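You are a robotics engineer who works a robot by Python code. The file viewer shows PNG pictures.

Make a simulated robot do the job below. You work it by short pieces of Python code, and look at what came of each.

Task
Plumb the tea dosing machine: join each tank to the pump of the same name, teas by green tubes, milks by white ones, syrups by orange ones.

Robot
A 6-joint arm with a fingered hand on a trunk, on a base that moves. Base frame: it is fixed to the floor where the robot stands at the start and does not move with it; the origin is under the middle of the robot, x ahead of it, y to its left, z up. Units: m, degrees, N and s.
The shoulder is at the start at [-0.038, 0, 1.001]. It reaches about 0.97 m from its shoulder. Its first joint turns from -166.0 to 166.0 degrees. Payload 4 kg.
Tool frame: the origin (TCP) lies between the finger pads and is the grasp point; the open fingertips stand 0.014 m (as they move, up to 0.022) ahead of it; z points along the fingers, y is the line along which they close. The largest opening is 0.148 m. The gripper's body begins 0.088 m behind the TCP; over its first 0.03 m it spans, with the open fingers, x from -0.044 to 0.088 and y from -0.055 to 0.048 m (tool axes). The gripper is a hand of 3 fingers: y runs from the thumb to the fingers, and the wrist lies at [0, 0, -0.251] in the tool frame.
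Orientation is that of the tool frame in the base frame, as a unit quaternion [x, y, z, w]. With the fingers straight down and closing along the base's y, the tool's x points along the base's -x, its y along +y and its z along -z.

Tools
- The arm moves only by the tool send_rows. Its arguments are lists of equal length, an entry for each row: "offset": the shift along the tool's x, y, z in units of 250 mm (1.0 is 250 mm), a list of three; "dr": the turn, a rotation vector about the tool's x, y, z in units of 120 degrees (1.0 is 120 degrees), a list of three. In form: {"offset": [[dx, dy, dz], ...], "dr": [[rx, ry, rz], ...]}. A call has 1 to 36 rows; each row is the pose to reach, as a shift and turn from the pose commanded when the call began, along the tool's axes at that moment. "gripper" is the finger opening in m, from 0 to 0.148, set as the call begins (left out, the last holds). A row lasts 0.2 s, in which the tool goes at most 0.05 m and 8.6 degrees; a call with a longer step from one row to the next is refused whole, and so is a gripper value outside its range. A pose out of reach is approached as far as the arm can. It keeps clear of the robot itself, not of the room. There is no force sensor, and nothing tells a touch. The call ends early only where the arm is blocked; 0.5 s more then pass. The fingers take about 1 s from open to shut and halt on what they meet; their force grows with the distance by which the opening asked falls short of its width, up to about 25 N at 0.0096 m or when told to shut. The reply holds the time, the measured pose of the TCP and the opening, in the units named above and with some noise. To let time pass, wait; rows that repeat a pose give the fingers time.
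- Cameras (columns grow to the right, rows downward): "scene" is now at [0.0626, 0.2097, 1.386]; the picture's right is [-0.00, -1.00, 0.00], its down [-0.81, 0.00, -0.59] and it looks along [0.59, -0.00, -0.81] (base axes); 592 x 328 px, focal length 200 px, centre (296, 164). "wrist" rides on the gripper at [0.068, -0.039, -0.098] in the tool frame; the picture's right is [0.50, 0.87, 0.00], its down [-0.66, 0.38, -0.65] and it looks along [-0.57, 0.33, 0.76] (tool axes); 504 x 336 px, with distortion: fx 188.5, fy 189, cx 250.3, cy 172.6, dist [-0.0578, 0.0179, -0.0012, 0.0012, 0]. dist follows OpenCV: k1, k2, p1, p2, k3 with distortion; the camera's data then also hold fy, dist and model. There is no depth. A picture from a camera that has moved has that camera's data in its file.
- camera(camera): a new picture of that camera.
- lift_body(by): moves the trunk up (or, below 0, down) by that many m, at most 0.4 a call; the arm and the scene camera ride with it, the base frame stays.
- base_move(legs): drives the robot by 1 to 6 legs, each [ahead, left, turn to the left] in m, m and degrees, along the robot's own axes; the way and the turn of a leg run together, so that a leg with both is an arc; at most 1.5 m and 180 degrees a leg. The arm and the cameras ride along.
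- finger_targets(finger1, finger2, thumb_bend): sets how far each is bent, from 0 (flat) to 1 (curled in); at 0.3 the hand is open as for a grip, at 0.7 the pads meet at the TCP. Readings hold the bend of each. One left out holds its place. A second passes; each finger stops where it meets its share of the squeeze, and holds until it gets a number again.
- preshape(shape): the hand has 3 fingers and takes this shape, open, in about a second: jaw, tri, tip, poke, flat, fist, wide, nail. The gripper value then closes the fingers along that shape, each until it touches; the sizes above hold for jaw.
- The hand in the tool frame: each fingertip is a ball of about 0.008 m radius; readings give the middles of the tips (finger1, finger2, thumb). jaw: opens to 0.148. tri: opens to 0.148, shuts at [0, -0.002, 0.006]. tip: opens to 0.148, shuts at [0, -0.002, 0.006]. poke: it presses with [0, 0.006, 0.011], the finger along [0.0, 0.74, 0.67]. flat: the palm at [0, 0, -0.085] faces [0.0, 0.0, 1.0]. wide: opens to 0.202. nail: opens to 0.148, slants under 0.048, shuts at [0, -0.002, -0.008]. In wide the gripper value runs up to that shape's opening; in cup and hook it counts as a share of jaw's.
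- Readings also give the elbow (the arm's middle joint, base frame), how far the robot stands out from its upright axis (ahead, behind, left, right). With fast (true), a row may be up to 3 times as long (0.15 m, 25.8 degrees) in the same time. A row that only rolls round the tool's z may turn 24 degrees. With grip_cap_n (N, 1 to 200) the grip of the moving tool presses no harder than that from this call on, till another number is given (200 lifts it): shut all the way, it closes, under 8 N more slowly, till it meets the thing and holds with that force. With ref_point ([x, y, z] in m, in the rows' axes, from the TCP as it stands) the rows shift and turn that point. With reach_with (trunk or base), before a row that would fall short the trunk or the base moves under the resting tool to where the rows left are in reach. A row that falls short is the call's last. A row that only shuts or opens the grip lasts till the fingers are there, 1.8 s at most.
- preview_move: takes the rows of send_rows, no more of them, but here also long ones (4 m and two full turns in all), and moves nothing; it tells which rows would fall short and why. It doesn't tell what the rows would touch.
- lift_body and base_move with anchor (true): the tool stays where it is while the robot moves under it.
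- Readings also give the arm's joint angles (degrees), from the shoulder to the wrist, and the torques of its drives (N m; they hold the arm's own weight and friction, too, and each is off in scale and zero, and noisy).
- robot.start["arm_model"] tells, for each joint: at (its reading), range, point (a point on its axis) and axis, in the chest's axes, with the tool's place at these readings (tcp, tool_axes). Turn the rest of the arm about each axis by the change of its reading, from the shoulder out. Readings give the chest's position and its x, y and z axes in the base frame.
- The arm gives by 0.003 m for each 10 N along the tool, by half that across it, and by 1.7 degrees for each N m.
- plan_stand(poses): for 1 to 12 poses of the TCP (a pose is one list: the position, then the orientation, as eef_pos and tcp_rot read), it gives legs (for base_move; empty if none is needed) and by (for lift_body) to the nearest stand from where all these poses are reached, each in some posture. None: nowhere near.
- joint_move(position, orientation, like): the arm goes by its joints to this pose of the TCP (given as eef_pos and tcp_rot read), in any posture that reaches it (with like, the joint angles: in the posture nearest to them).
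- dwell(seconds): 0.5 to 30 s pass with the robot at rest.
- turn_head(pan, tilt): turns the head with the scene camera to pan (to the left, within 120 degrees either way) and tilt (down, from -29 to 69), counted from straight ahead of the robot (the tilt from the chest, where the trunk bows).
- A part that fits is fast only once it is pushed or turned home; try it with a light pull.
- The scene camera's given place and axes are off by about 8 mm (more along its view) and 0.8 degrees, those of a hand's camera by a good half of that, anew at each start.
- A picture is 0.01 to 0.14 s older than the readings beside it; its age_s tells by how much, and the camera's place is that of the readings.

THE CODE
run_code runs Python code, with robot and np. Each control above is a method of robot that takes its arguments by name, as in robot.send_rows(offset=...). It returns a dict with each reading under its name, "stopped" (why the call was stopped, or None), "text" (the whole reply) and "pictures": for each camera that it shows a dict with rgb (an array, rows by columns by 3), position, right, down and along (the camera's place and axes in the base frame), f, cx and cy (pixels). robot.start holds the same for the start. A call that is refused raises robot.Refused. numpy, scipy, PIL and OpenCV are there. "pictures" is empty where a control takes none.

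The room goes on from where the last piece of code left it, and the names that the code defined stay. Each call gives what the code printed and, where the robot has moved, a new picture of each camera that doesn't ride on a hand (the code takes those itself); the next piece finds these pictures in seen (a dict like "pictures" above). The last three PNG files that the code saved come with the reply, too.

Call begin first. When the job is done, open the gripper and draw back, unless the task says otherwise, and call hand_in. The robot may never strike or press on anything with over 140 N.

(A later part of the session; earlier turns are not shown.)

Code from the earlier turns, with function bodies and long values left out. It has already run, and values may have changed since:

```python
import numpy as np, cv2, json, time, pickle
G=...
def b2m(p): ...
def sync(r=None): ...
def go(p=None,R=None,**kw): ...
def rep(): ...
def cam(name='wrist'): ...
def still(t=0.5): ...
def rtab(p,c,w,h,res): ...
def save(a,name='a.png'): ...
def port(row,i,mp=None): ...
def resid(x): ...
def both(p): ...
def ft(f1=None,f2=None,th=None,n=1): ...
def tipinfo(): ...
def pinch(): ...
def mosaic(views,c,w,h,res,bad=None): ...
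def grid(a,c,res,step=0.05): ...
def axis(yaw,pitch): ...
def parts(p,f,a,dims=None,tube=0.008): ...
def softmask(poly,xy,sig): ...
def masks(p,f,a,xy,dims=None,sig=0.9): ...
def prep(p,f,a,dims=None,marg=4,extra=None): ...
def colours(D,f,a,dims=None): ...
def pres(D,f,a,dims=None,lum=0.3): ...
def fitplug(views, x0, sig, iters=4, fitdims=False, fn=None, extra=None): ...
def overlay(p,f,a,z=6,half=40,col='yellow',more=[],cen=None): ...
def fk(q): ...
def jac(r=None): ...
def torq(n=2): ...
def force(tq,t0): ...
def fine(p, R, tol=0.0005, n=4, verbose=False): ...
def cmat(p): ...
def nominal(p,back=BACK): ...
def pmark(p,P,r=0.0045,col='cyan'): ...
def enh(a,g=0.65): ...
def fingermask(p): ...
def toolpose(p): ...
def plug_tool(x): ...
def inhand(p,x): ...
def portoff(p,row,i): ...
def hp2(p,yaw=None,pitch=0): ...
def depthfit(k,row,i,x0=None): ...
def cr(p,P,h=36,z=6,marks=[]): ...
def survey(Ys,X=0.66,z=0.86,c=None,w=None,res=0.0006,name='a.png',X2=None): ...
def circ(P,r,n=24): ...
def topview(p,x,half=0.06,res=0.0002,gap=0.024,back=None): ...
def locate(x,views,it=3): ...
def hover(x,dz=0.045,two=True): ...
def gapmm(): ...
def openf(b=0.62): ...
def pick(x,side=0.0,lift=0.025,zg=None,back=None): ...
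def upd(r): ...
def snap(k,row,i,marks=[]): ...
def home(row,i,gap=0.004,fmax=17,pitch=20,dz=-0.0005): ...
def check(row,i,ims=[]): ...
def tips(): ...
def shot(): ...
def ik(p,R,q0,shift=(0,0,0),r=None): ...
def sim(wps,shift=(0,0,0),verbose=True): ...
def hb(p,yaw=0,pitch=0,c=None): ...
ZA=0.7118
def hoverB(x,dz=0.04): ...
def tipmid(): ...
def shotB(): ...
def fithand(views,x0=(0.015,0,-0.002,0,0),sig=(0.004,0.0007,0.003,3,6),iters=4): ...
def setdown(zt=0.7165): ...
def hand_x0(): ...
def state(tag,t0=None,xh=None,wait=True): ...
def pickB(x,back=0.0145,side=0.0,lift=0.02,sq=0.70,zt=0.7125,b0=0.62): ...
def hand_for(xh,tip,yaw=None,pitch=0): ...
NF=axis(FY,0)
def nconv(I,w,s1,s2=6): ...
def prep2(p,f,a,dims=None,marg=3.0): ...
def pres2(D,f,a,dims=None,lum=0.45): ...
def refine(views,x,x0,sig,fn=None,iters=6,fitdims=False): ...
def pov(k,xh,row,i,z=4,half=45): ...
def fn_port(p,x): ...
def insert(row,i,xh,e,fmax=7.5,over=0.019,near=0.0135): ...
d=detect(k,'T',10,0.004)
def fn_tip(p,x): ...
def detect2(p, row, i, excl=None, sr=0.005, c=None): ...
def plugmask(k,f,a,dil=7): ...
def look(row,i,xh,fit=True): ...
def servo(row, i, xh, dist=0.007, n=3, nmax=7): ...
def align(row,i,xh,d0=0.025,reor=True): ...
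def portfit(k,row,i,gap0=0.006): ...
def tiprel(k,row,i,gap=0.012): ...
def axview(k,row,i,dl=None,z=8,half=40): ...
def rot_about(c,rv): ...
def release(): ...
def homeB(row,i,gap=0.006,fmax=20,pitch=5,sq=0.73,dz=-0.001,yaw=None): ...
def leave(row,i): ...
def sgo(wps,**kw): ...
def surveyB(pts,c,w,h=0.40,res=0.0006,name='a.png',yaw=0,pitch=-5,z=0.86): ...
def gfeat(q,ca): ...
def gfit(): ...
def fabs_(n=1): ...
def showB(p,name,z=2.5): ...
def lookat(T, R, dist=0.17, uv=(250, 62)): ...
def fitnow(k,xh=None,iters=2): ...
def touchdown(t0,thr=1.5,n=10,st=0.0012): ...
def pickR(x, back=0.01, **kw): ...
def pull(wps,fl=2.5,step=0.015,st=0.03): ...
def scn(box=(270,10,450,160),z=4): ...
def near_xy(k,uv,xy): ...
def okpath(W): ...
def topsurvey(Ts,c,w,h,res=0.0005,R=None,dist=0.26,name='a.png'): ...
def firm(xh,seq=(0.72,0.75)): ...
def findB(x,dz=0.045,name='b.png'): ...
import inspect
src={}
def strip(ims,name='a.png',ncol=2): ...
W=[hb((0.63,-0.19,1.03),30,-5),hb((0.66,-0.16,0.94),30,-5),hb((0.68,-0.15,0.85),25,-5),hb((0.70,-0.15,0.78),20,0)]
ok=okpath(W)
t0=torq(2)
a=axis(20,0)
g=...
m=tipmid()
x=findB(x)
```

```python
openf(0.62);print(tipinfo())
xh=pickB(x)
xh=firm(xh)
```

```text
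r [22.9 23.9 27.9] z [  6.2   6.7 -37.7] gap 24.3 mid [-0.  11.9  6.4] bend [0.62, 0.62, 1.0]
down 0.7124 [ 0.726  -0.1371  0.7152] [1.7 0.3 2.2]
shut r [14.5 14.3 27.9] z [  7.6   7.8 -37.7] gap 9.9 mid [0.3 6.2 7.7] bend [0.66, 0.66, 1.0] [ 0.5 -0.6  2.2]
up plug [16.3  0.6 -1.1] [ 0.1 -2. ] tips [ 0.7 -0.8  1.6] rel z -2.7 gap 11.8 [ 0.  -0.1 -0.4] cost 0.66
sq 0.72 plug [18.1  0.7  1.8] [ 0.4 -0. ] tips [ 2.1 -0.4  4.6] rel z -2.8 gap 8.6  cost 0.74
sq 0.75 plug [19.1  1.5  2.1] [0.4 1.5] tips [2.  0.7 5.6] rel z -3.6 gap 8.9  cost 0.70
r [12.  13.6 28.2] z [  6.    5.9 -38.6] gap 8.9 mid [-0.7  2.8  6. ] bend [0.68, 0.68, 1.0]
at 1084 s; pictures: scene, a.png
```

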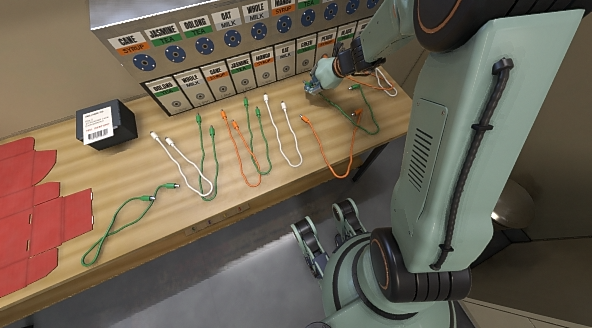

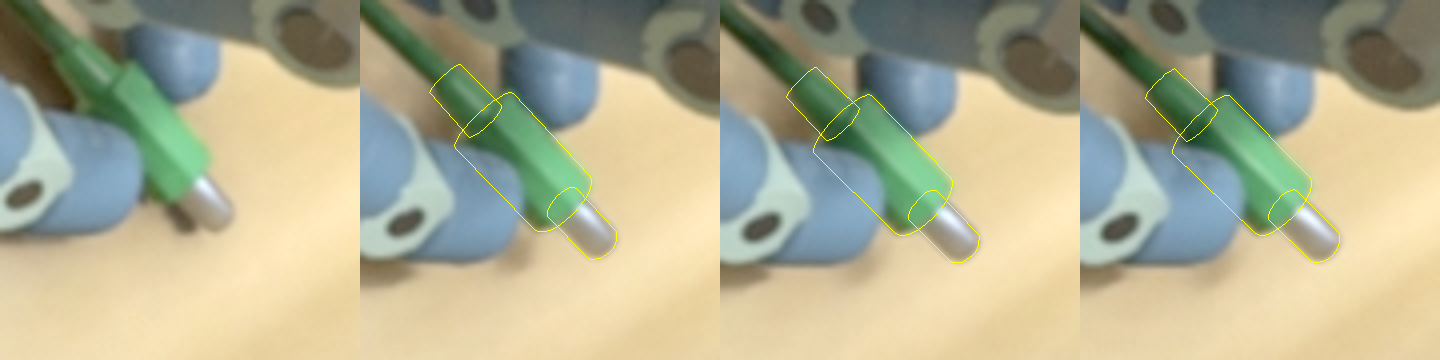

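```python
P=port('T',7)
W=[(G.cp+[0,0,0.02],G.cR),hand_for(xh,P-0.035*NF)]
print(sim(W+[hand_for(xh,P+0.015*NF)]))
sgo(W,step=0.015)
xh,e=align('T',7,xh);save(np.hstack(G.ims));print(G.last['joint angles'])
```

```text
sim ok True end [ 15.  19.   0. 102.  56.  14. 116.] margin [142.  97.  99.  34.  85.  81.  56.] min|q6| 13.0 maxstep 7.0 E 0.0
True
 hand [19.4  1.5  1.9] [ 3.4 -1.4] port ([0.7, 0.0], 0.89, 1.0) tip-port [-25.2   0.2  -1.4] axis [ 4.5 -3. ] gap 8.9
 hand [19.4  1.4  2. ] [ 3.4 -1.2] port ([1.3, 0.1], 0.88, 0.94) tip-port [-12.6  -0.7   0.5] axis [1.5 0.1] gap 8.9
 hand [19.5  1.5  1.9] [ 3.1 -0.6] port ([1.3, 0.0], 0.87, 0.93) tip-port [-12.5  -0.8   0.6] axis [1.1 0.7] gap 8.9
 hand [19.4  1.4  2.1] [ 3.7 -1. ] port ([0.6, -0.8], 0.86, 0.86) tip-port [-8.5  0.1 -0. ] axis [1.8 0.2] gap 8.9
 hand [19.2  1.4  2.1] [2.  2.1] port ([0.2, -1.1], 0.88, 0.79) tip-port [-6.5 -0.8  1.6] axis [0.  3.3] gap 8.9
 hand [19.4  1.5  2. ] [3.1 0.4] port ([-0.0, -0.2], 0.88, 0.82) tip-port [-6.7  0.6  0. ] axis [1.1 1.7] gap 8.9
[14.7, 15.6, 0.0, 109.0, 85.1, 10.9, 88.5]
at 1092 s; pictures: scene, a.png
```

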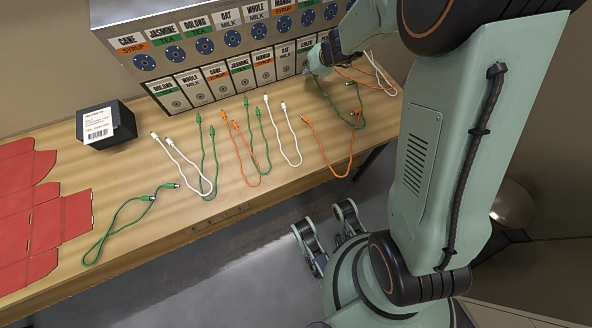

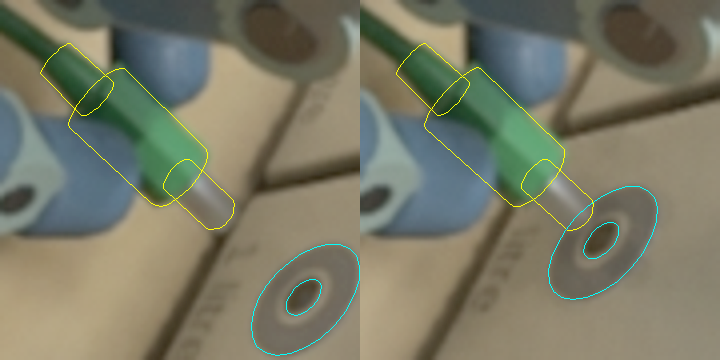

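```python
xh2,e2=insert('T',7,xh,e,fmax=7.5)
```

```text
-4.0:[1.1, 0.0, -0.7] -2.5:[-1.1, 0.3, 0.8] -1.0:[-0.4, 0.1, 0.3] 0.5:[-0.7, 0.4, 0.2] 2.0:[2.1, 0.3, -2.3] 3.5:[-1.1, 0.3, -2.3] 5.0:[-6.4, 0.8, -1.1] 6.5:[-1.5, 0.4, -1.0] 8.0:[-1.6, 0.3, -0.6] 9.5:[-1.8, 0.2, -1.3] 11.0:[-4.9, -0.9, -0.9] 12.5:[-7.0, -0.4, -0.5] 14.0:[-7.9, 0.1, -0.4]
gap 6.7 [ 1.  -0.7] [-1.1 -1.1] tips [-20.8  -0.2   2.7] r [10.2 12.  28.2] z [  4.9   6.6 -38.6] gap 5.6 mid [-0.7  2.6  5.8] bend [0.69, 0.68, 1.0]
Traceback (most recent call last):
  File "code116", line 1, in <module>
    xh2,e2=insert('T',7,xh,e,fmax=7.5)
    ^^^^^^
ValueError: too many values to unpack (expected 2)
at 1101 s; pictures: scene, a.png
```

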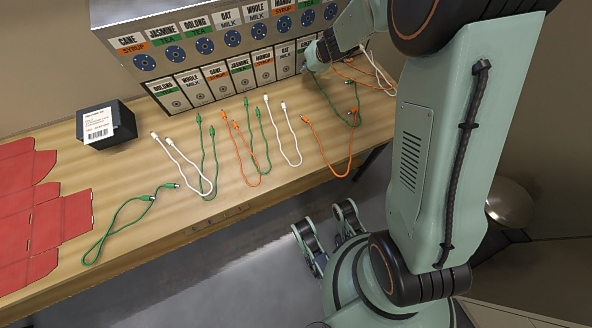

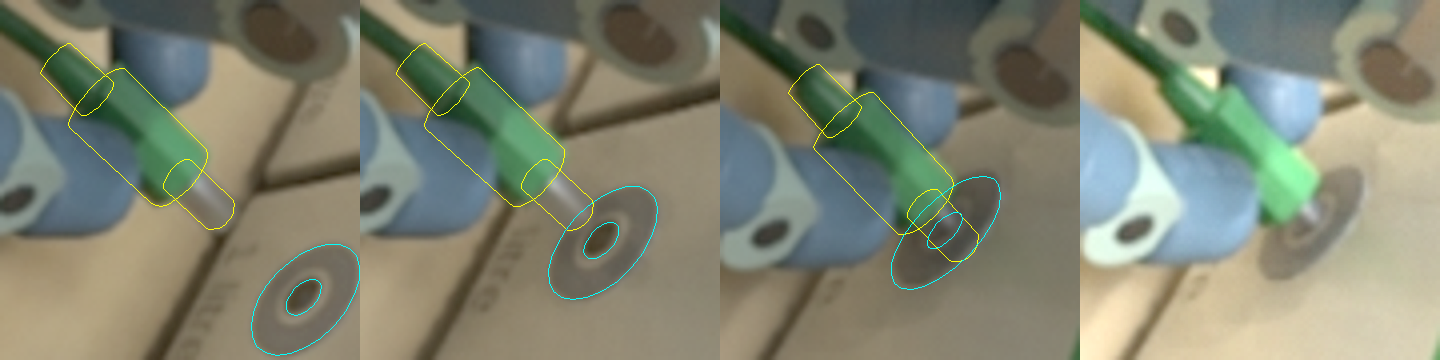

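```python
release();k=cam();save(axview(k,'T',7,None,6),'b.png')
G.etol=0.03
ims=homeB('T',7,gap=0.0065,fmax=17)
```

```text
[-5.   0.1 -0.4] [-39.8   0.2   1. ] r [ 9.   9.8 28.4] z [  6.1   6.3 -39.1] gap 1.5 mid [-0.5  3.4  6.2] bend [0.69, 0.7, 1.0]
[-8.7, 0.4, -0.2]@[-39.0, -0.4, 0.7] g2
[-13.5, 0.8, 1.5]@[-39.5, -0.4, 0.4] g-0
[-15.3, 0.5, 1.0]@[-38.4, -1.6, -0.0] g1
[-12.2, 0.4, -0.3]@[-34.8, -1.3, 0.2] g-0
[-14.1, 0.4, 0.7]@[-34.7, -1.5, 0.9] g-0
[-14.5, 0.5, -0.2]@[-33.3, -0.8, 0.2] g-0
[-20.5, 0.9, 1.3]@[-33.7, 0.3, -1.3] g2
at 1114 s; pictures: scene, b.png, a.png
```

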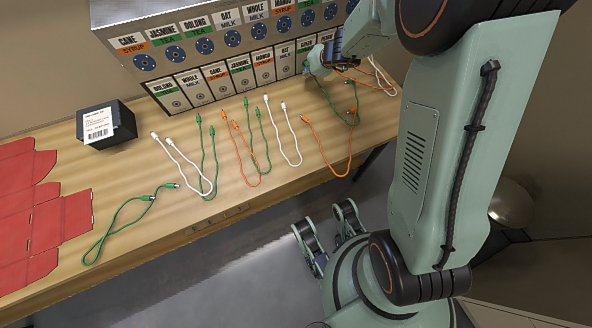

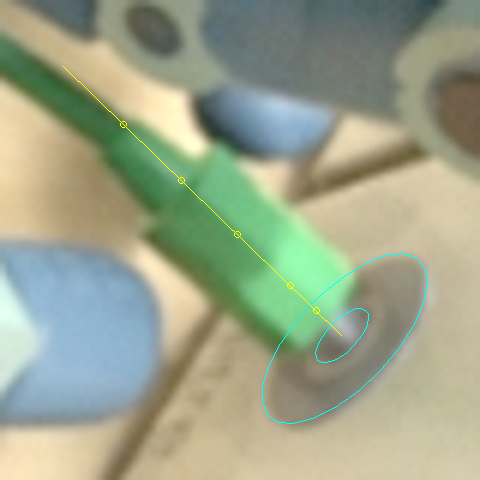

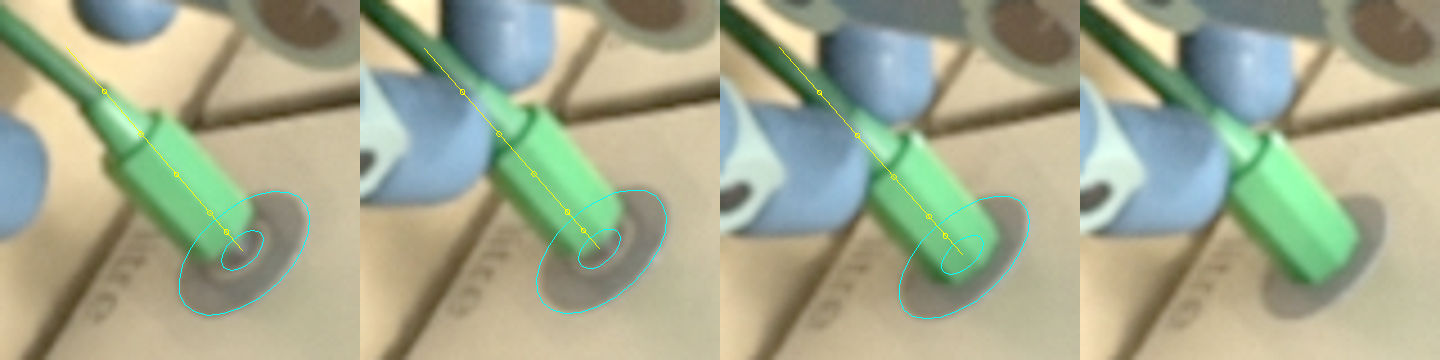

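```python
P=port('T',7)
for n in range(2):
    go(G.cp+NF*0.0015);F=force(torq(2),G.t0);print(F.round(1),((tipmid()-P)*1000).round(1),round(gapmm(),1))
r_=leave('T',7);G.etol=0.012
print(type(r_));rep();print(tipinfo())
```

```text
[-21.3   0.1   2. ] [-32.2  -0.2  -0.8] 1.2
[-22.7   0.4   1.2] [-31.9  -0.2  -0.9] 1.2
<class 'NoneType'>
t 1121.7 p [ 0.7463 -0.1602  0.8045] err [ 0.2 -1.2  1.1] aerr [0.5 0.2 0.3] w 0.0361 q [17.8, 7.8, 0.0, 116.2, 94.7, 16.2, 75.3]
r [23.4 24.  28.2] z [  6.6   6.  -38.1] gap 25.4 mid [-0.2 11.5  6.3] bend [0.61, 0.61, 1.0]
at 1122 s; pictures: scene, b.png
```

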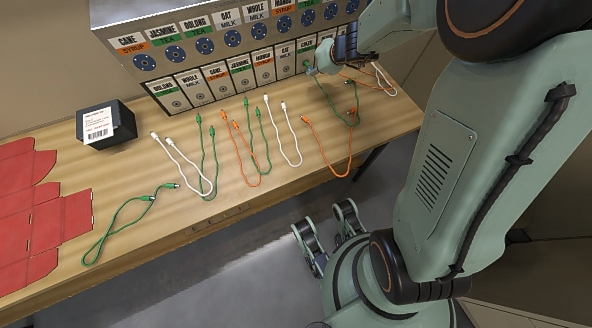

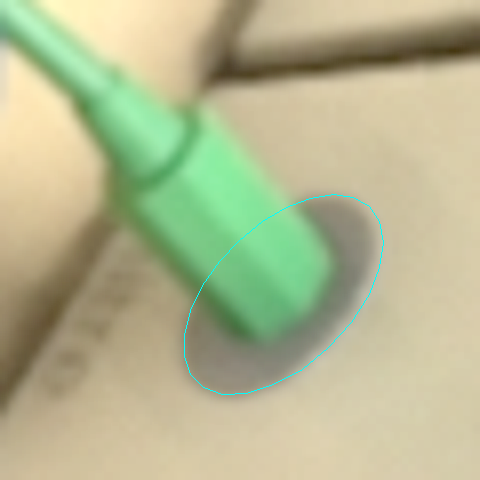

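```python
sgo([hb((0.72,-0.25,0.90),10,-5)])
vs=topsurvey([(0.70,-0.40,0.71),(0.68,-0.27,0.71),(0.58,-0.18,0.71)],(0.63,-0.27,0.709),0.56,0.44,res=0.00045)
```

```text
at 1128 s; pictures: scene, a.png
```

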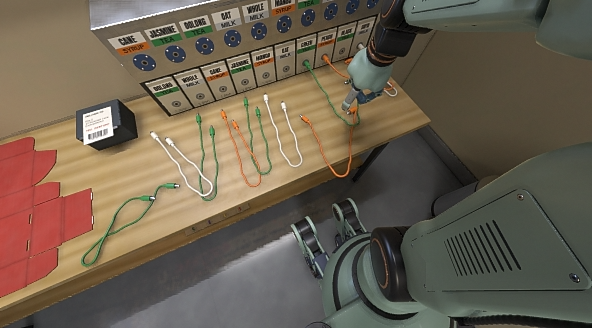

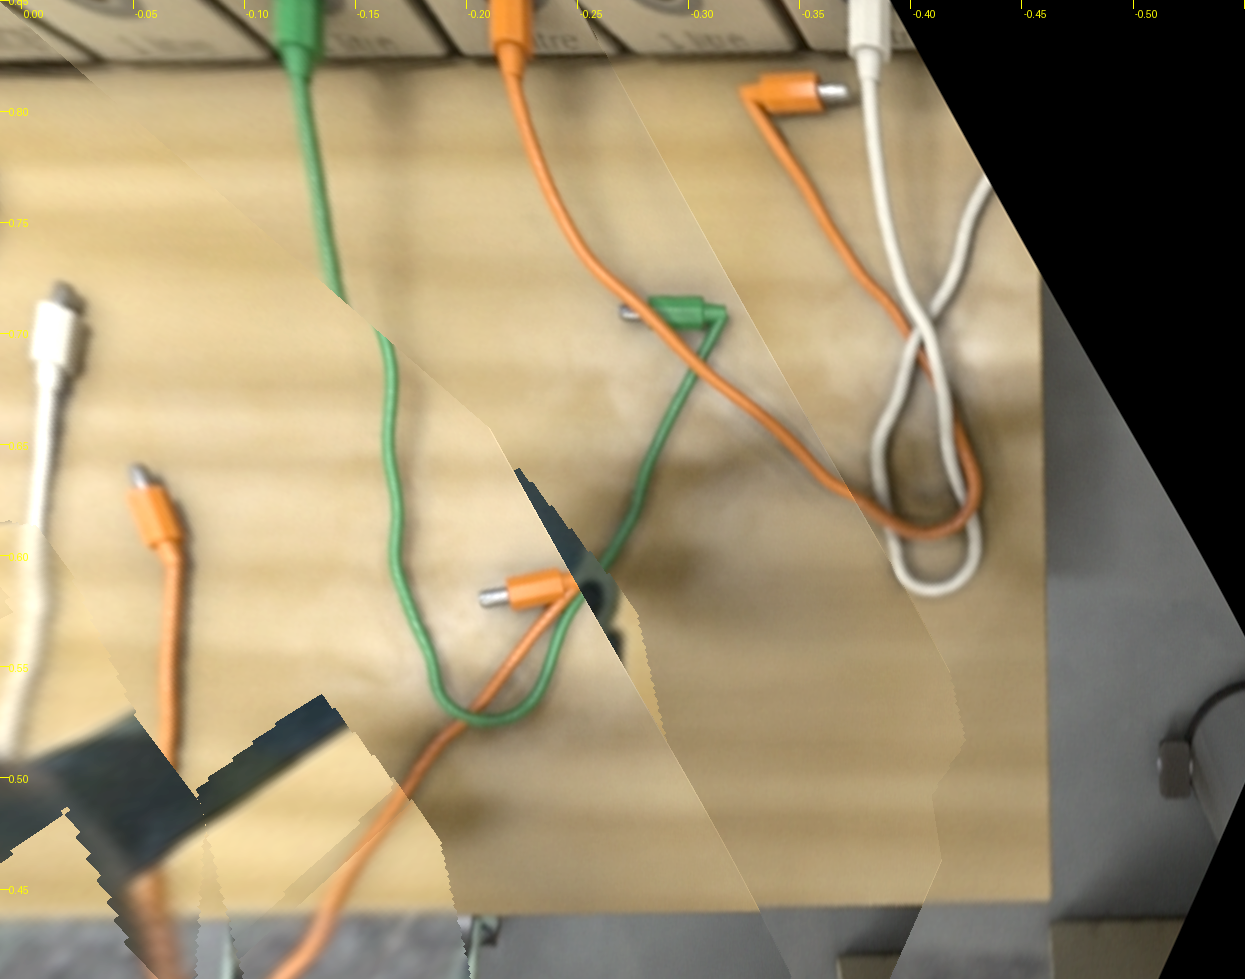

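```python
W=[hb((0.72,-0.42,0.86),10,-5),hb((0.74,-0.47,0.82),10,-5)]
print(okpath(W));sgo(W);still();k1=cam()
sgo([hb((0.76,-0.49,0.79),25,-5)]);still();k2=cam()
showB(k1,'a.png',2.2);showB(k2,'b.png',2.2);print(G.last['joint angles'])
```

```text
True
[49.4, 54.0, 0.0, 33.7, 45.2, 76.2, 99.0]
at 1132 s; pictures: scene, a.png, b.png
```

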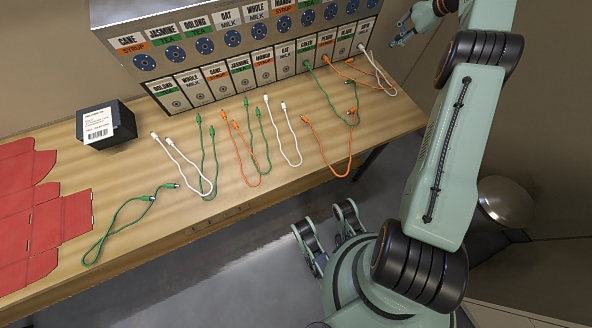

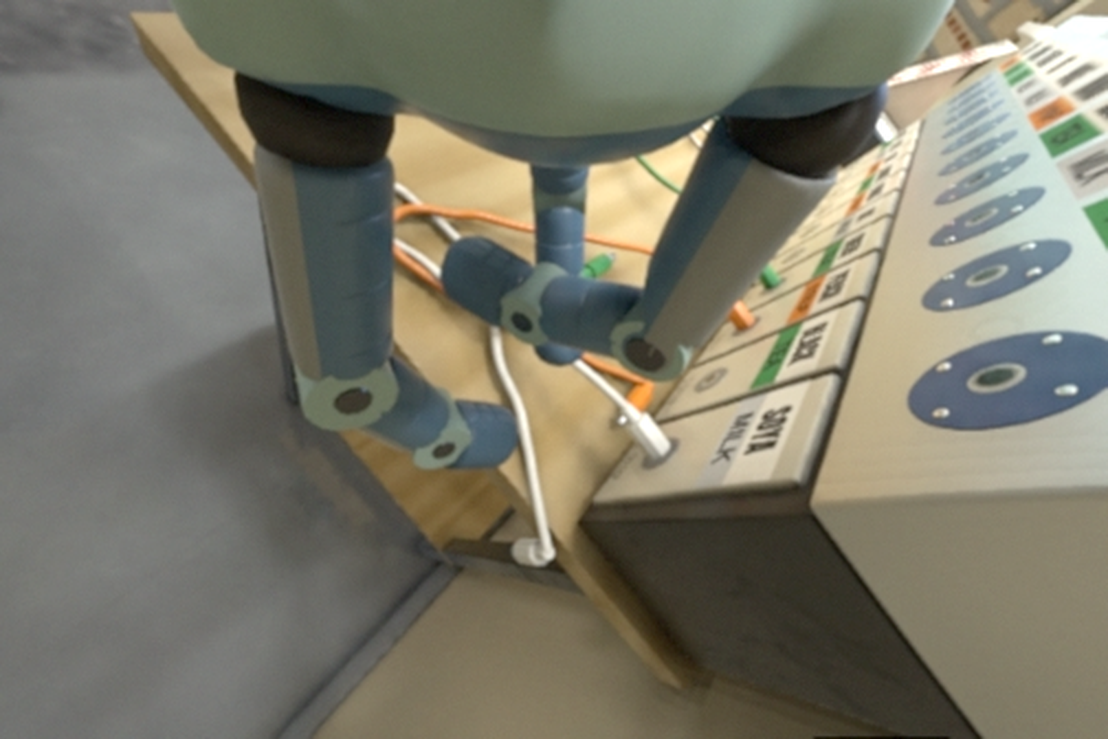

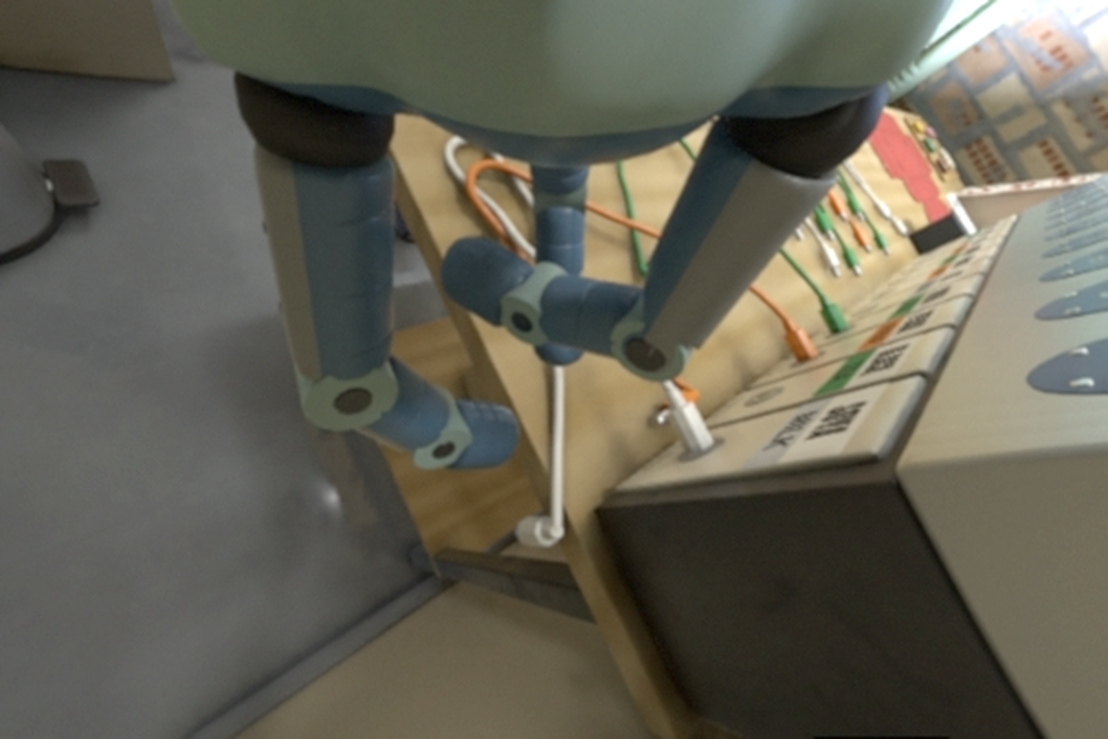

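```python
W=[hb((0.74,-0.44,0.83),25,-5),hb((0.755,-0.36,0.80),25,-10),hb((0.765,-0.352,0.765),25,-10)]
print(okpath(W));sgo(W,step=0.025);still();k=cam()
c=(0.76,-0.35,0.7073)
a_=rtab(k,c,0.16,0.16,0.00022);a_=grid(a_,c,0.00022,0.02)
save(np.array(a_),'a.png');showB(k,'b.png',2)
```

```text
True
at 1135 s; pictures: scene, a.png, b.png
```

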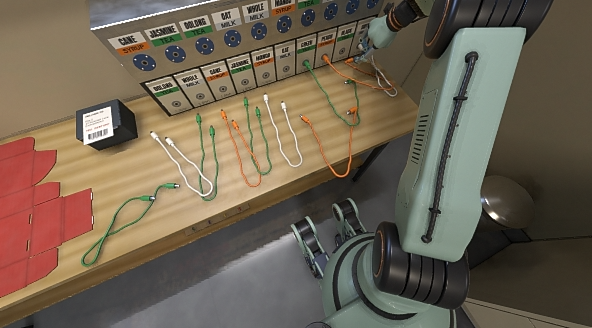

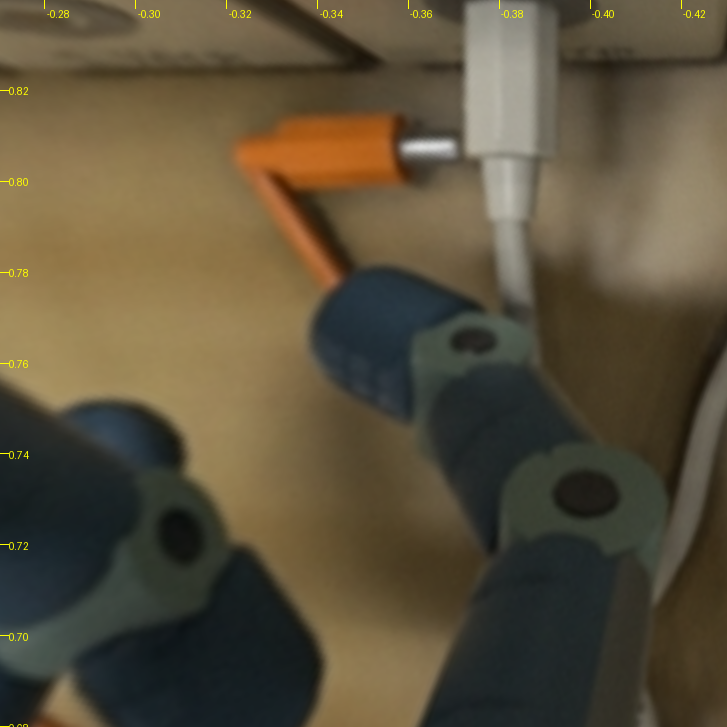

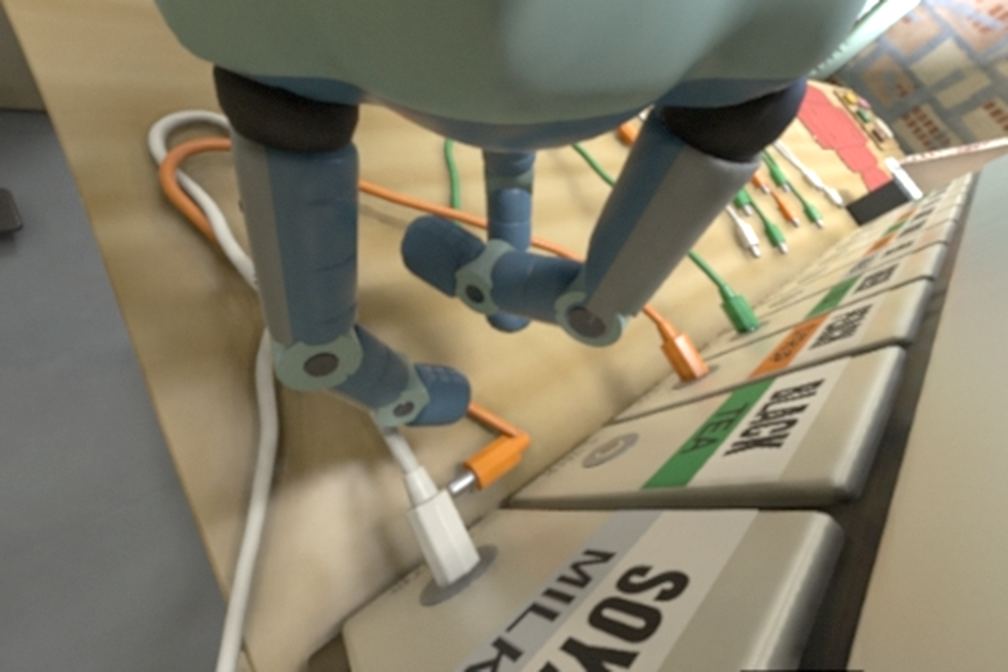

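```python
def tubegrab(p,yaw,pitch=0,b0=0.645,sq=0.73,z0=0.722):
    G.ims=[];g=np.array([p[0],p[1],z0])
    ft(b0,b0)
    sgo([hb(g+[0,0,0.03],yaw,pitch)],step=0.02);still(0.5);shotB();t0=torq(2);G.t0=t0
    go(*hb(g,yaw,pitch),step=0.006);F=force(torq(2),t0)
    if np.linalg.norm(F)>3.5: shotB();save(np.hstack(G.ims));raise RuntimeError('touch early %s'%F)
    g[2]=0.716;go(*hb(g,yaw,pitch))
    for i in range(8):
        g[2]-=0.0012;go(*hb(g,yaw,pitch));F=force(torq(2),t0)
        if F[2]>1.5: break
    print('down',g.round(4),tipmid().round(4),F.round(1));shotB()
    ft(0.69,0.69);ft(sq,sq,None,2);F=force(torq(2),t0);print(tipinfo(),F.round(1),tipmid().round(4));shotB();save(np.hstack(G.ims))
    return g
sgo([hb((0.77,-0.337,0.765),5,0)])
g=tubegrab((0.785,-0.340),5)
showB(cam(),'b.png',2)
```

```text
down [ 0.785  -0.34    0.7136] [ 0.7848 -0.34    0.7146] [ 2.5 -0.9  3.8]
r [ 8.8  9.3 27.1] z [  5.8   5.2 -40.6] gap 0.9 mid [-0.4  3.2  5.5] bend [0.7, 0.69, 1.0] [ 0.9 -0.6 -1.1] [ 0.7893 -0.3372  0.7159]
at 1147 s; pictures: scene, a.png, b.png
```

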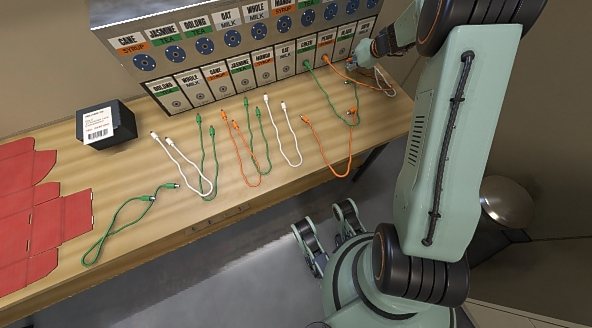

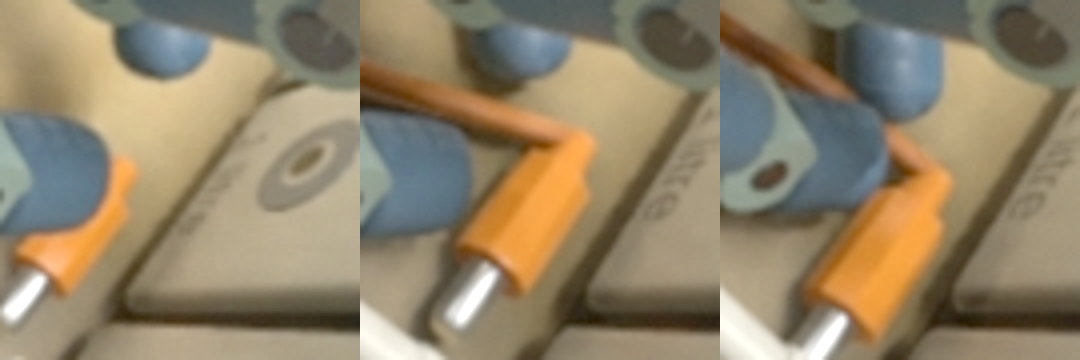

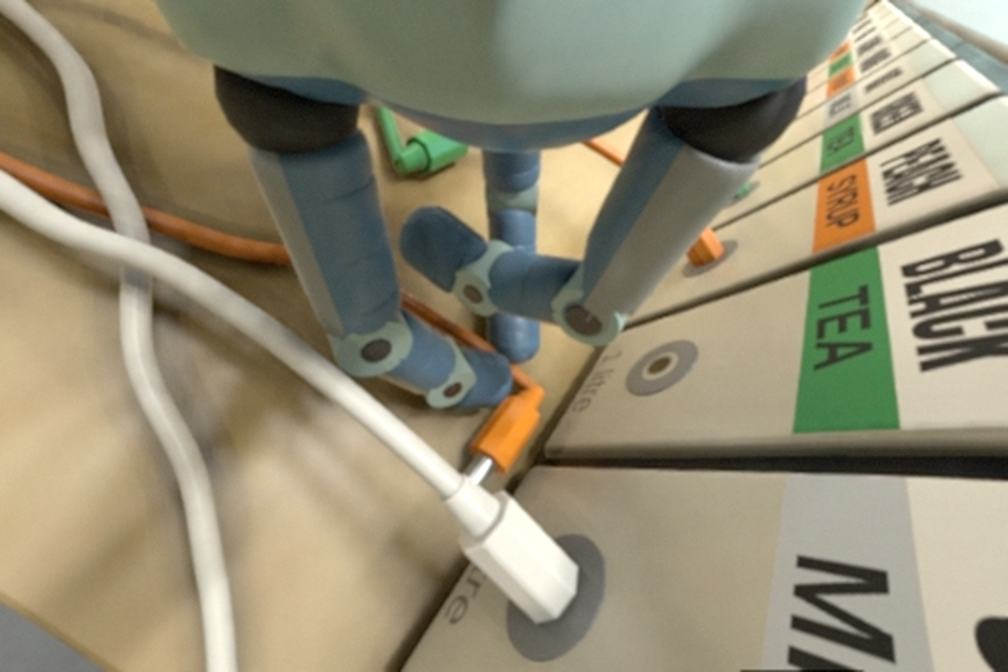

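```python
G.ims=[]
go(G.cp+[-0.03,-0.005,0],step=0.008);still(0.5);shotB();print(tipinfo())
go(G.cp+[-0.005,0,0.008],step=0.004);still(0.5);shotB();print(tipinfo())
save(np.hstack(G.ims));showB(cam(),'b.png',2)
```

```text
r [ 8.8  9.3 28.6] z [  5.8   5.2 -40.9] gap 0.9 mid [-0.4  3.2  5.5] bend [0.7, 0.69, 1.0]
r [ 8.8  9.3 28.1] z [  5.8   5.2 -39. ] gap 0.9 mid [-0.4  3.2  5.5] bend [0.7, 0.69, 1.0]
at 1150 s; pictures: scene, a.png, b.png
```

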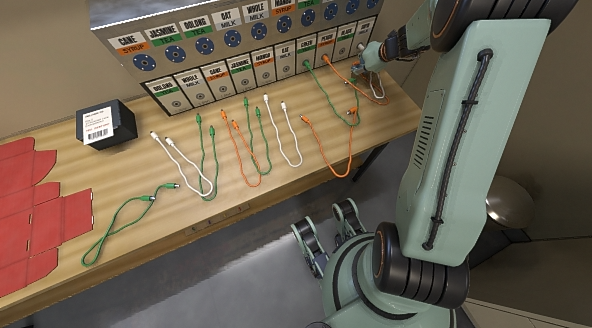

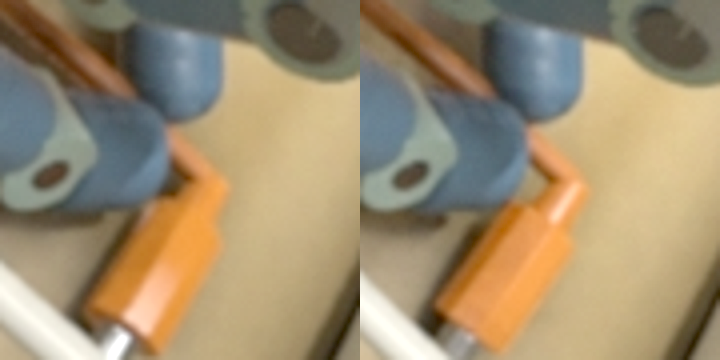

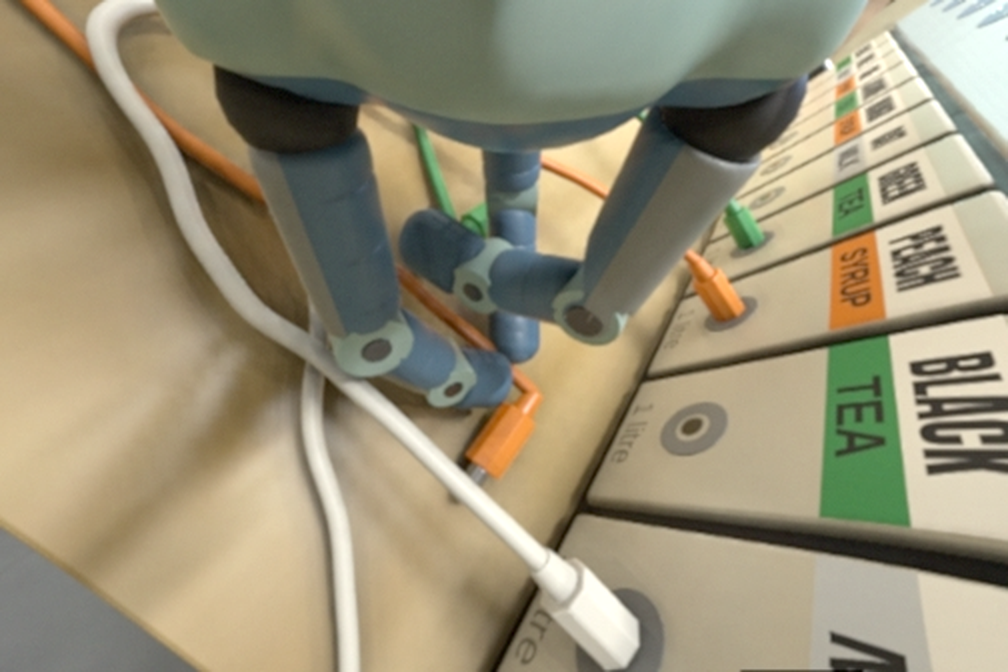

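```python
sgo([hb((0.745,-0.335,0.75),5,0),hb((0.73,-0.33,0.785),5,0)],step=0.012);still(0.7)
print(tipinfo());showB(cam(),'b.png',2.2);save(scn((290,20,450,160),6),'a.png')
```

```text
r [ 8.8  9.3 27.7] z [  5.8   5.2 -41.1] gap 0.9 mid [-0.4  3.2  5.5] bend [0.7, 0.69, 1.0]
at 1153 s; pictures: scene, b.png, a.png
```

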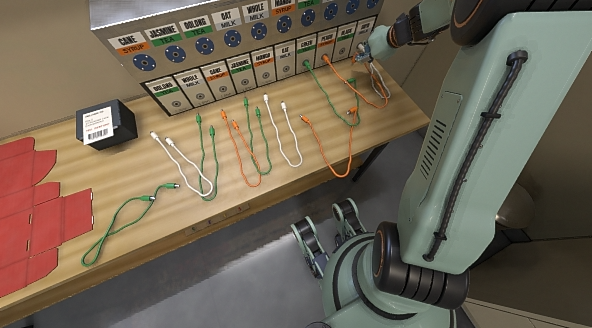

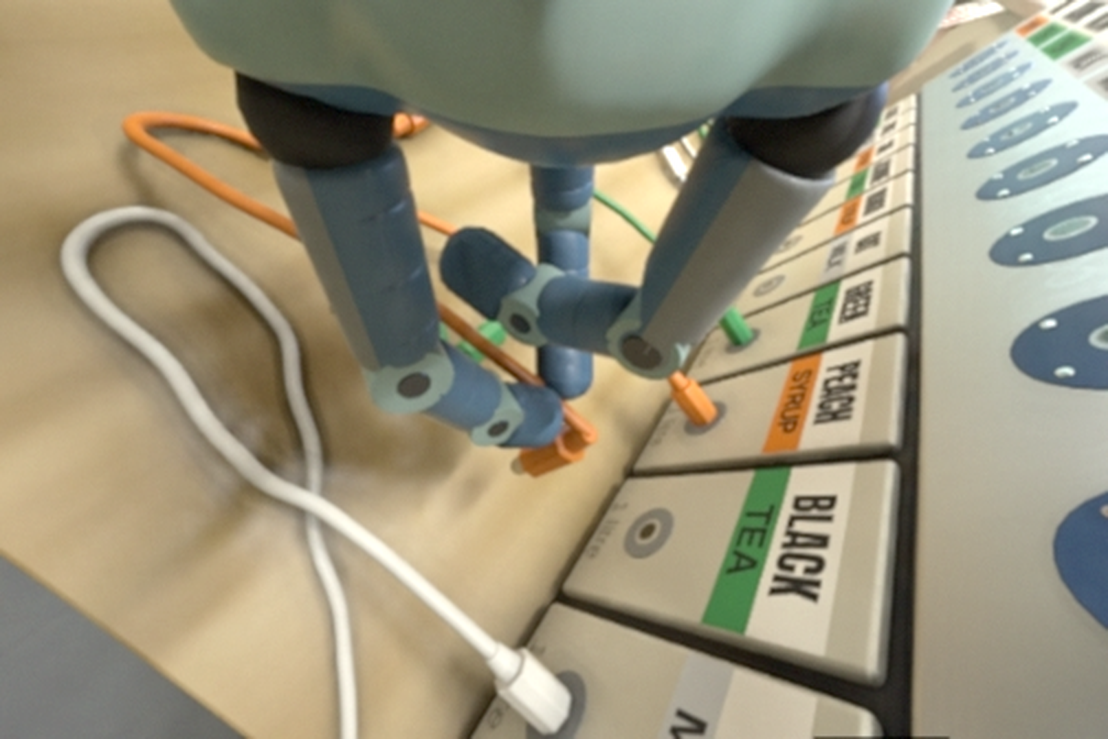

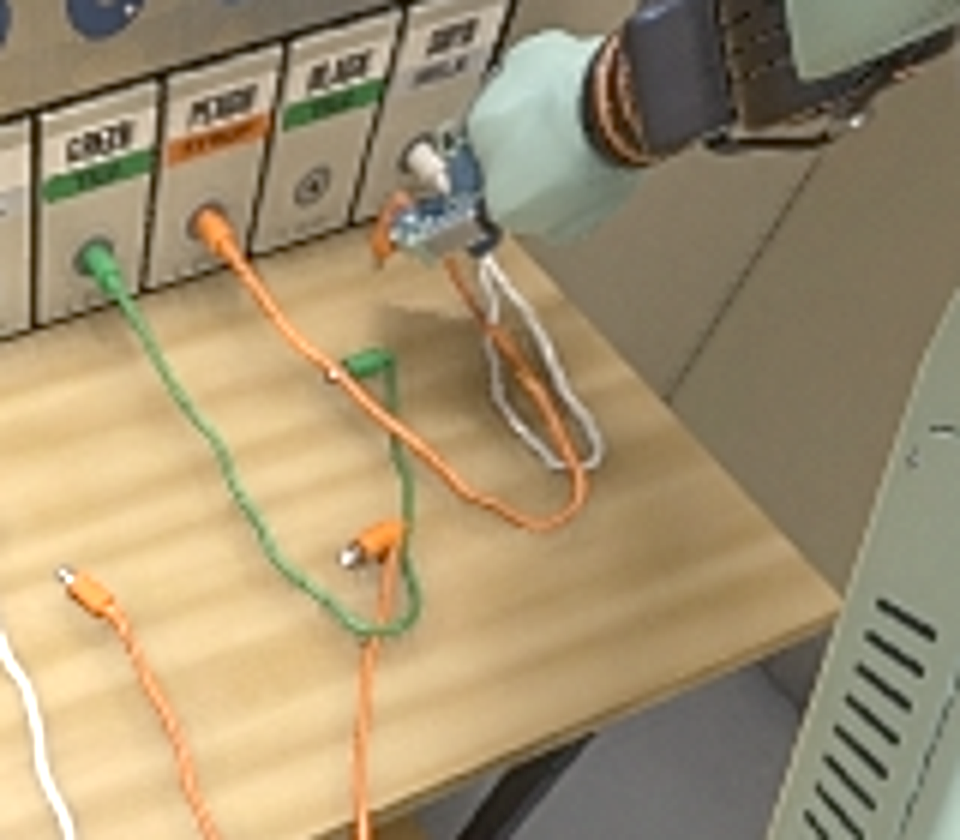

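```python
G.ims=[]
sgo([hb((0.71,-0.355,0.785),5,0)],step=0.015);still(1.0)
W=[hb((0.705,-0.355,0.757),5,0),hb((0.685,-0.355,0.735),5,0),hb((0.655,-0.355,0.722),5,0)]
for w in W:
    sgo([w],step=0.008);still(0.5);shotB()
save(np.hstack(G.ims));showB(cam(),'b.png',2.2);print(tipinfo())
```

```text
r [ 8.8  8.5 27.4] z [  5.8   5.5 -40.9] gap 0.1 mid [-0.   3.2  5.6] bend [0.7, 0.7, 1.0]
at 1165 s; pictures: scene, a.png, b.png
```

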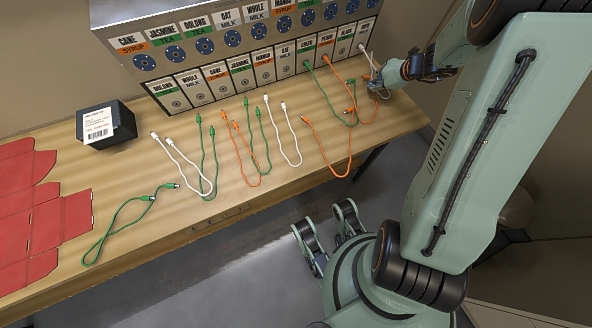

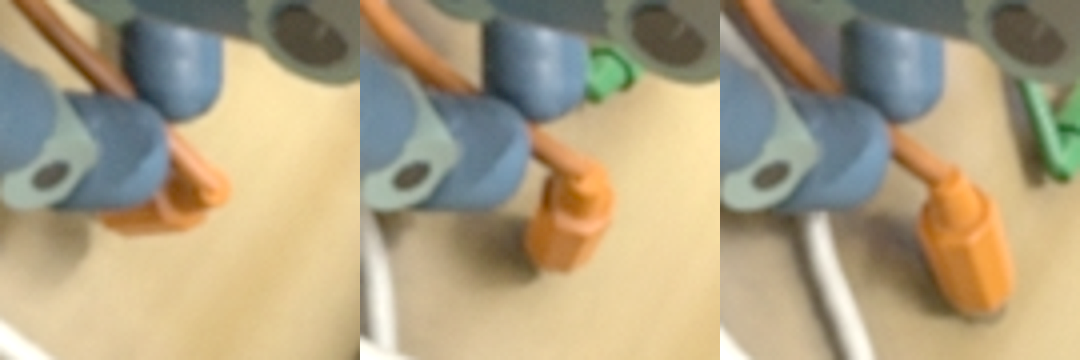

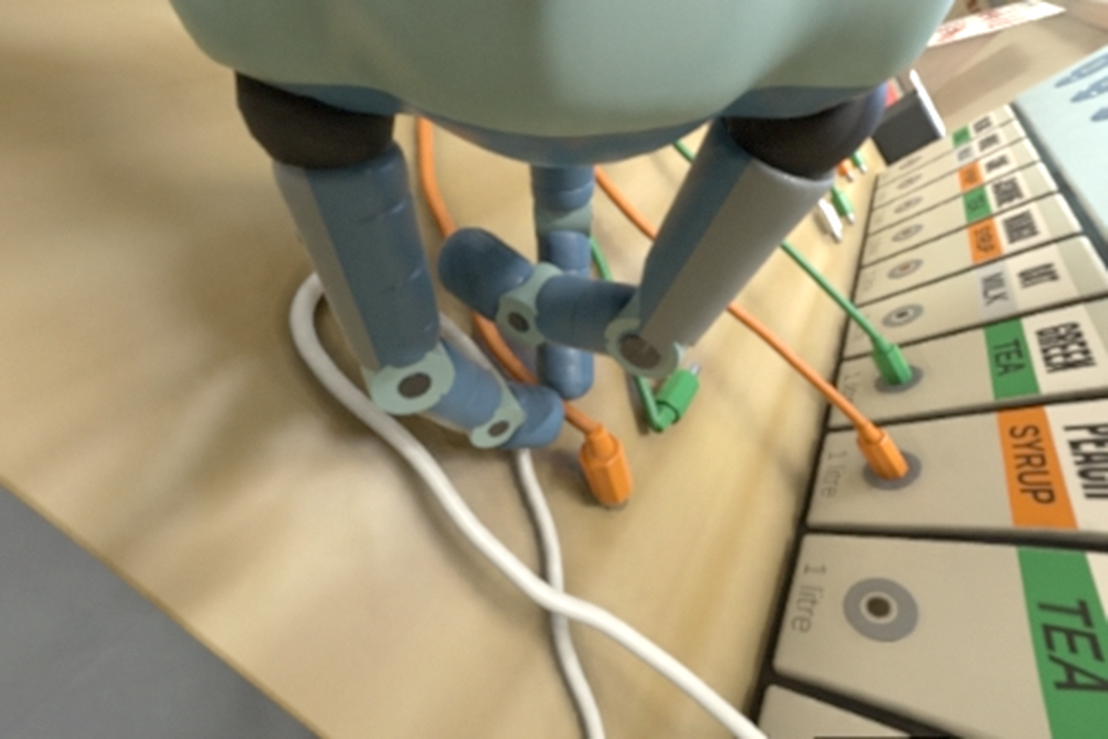

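```python
sgo([hb((0.648,-0.352,0.7165),5,0)],step=0.005);still(0.3)
ft(0.68,0.68);ft(0.645,0.645)
go(G.cp+[0,0,0.05],step=0.012);openf(0.62)
sgo([hb((0.70,-0.33,0.88),10,-5)])
vs=topsurvey([(0.68,-0.36,0.71),(0.62,-0.25,0.71)],(0.63,-0.27,0.709),0.50,0.42,res=0.00045)
```

```text
Traceback (most recent call last):
  File "code126", line 1, in <module>
    sgo([hb((0.648,-0.352,0.7165),5,0)],step=0.005);still(0.3)
                                                    ~~~~~^^^^^
  File "code11", line 3, in still
    upd(robot.dwell(seconds=t))
        ~~~~~~~~~~~^^^^^^^^^^^
Refused: 0.3 is not a number from 0.5 to 30
at 1166 s; pictures: scene
```

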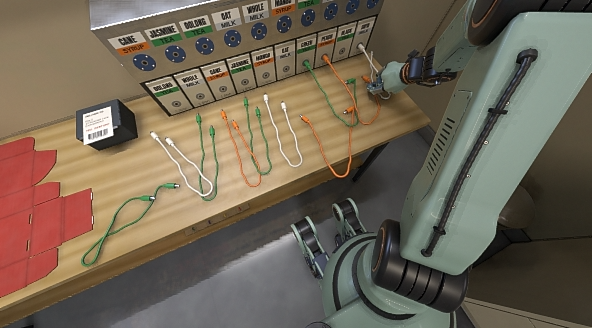

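```python
ft(0.68,0.68);ft(0.645,0.645)
go(G.cp+[0,0,0.05],step=0.012);openf(0.62)
sgo([hb((0.70,-0.33,0.88),10,-5)])
vs=topsurvey([(0.68,-0.36,0.71),(0.62,-0.25,0.71)],(0.63,-0.27,0.709),0.50,0.42,res=0.00045)
```

```text
at 1175 s; pictures: scene, a.png
```

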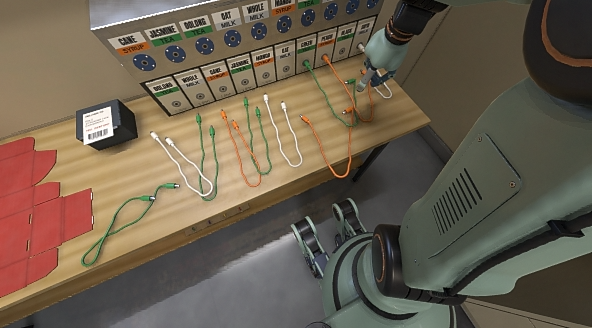

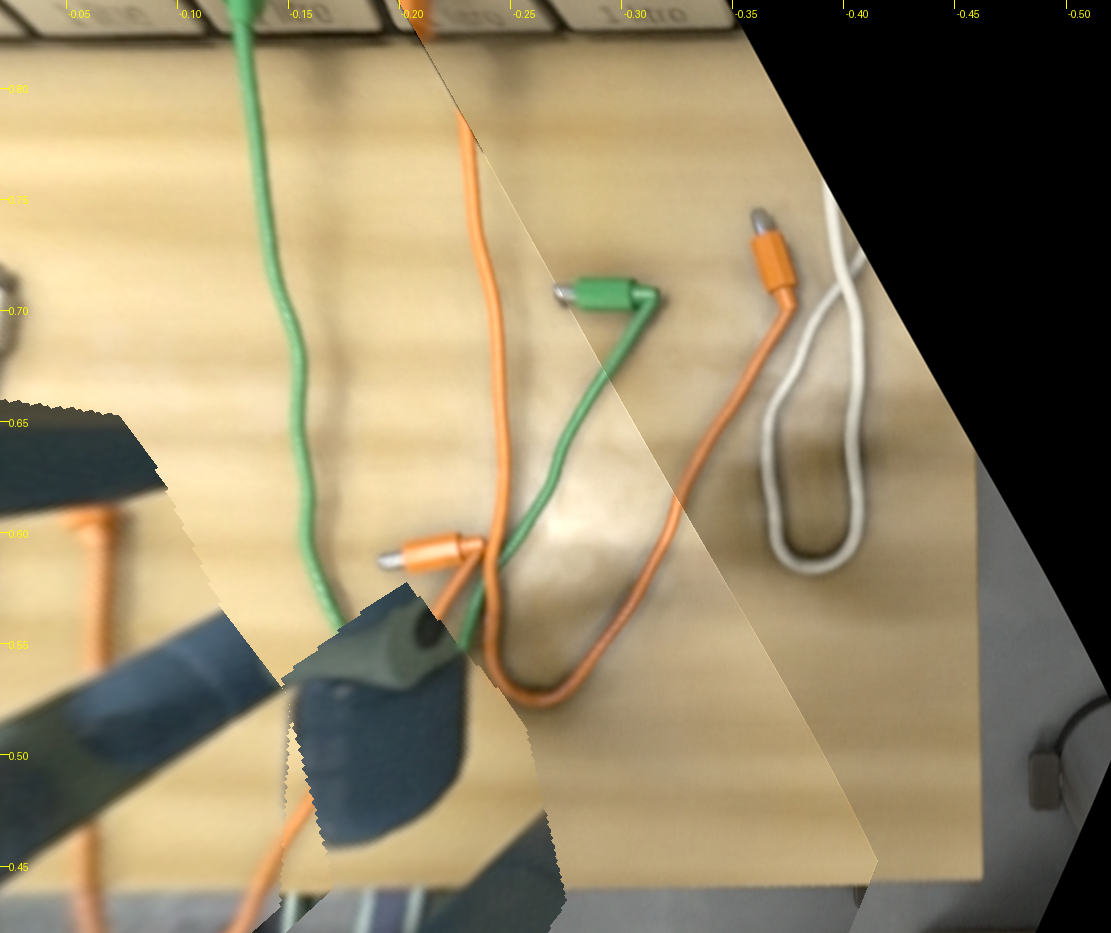

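```python
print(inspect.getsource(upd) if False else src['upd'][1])
sgo([hb((0.72,-0.27,0.92),10,-5)])
print(G.last['robot x, y, heading'],{k:v for k,v in G.last.items() if 'stands' in k or 'out' in k})
def bmove(dx,dy,turn=0):
    r=robot.base_move(legs=[[dx,dy,turn]]);sync(r);still();sync()
    print(r['stopped'],G.last['robot x, y, heading'],'chest',b2m(G.last['chest position']).round(3),'pinch',pinch().round(3));return r
r=bmove(0,0.20)
```

```text
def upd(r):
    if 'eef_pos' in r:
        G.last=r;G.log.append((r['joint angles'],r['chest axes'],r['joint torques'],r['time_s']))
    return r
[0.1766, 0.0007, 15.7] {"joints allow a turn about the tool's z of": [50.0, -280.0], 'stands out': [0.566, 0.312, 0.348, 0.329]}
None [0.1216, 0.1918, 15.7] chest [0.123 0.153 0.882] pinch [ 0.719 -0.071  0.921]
at 1179 s; pictures: scene
```

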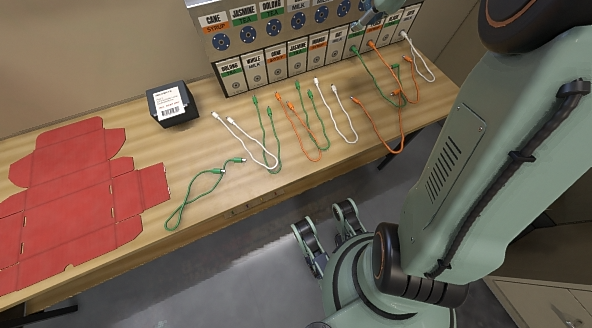

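```python
vs=topsurvey([(0.70,-0.03,0.71),(0.58,-0.02,0.71),(0.70,0.10,0.71),(0.58,0.12,0.71)],(0.63,0.03,0.709),0.56,0.44,res=0.00045)
for k in vs:
    print([(i,None if (d:=detect2(k,'T',i)) is None else ((d[0]*1000).round(1).tolist(),round(d[1],2))) for i in (4,5,6)])
```

```text
sim ok False end [  5.   0.   0. 104.   2.  50. 175.] margin [135.  73.  99.  27. 148.  65.  -3.] min|q6| 48.0 maxstep 4.0 E 0.0
Traceback (most recent call last):
  File "code129", line 1, in <module>
    vs=topsurvey([(0.70,-0.03,0.71),(0.58,-0.02,0.71),(0.70,0.10,0.71),(0.58,0.12,0.71)],(0.63,0.03,0.709),0.56,0.44,res=0.00045)
  File "code95", line 8, in topsurvey
    p_,R_=lookat((T[0],T[1],ZA),ori(0,12,-90) if R is None else R,dist,(250,66));sgo([(p_,R_)]);still();vs.append(cam())
                                                                                 ~~~^^^^^^^^^^^
  File "code73", line 4, in sgo
    if not sim(wps,verbose=False): raise RuntimeError('path not ok')
                                   ^^^^^^^^^^^^^^^^^^^^^^^^^^^^^^^^^
RuntimeError: path not ok
at 1183 s; pictures: scene
```

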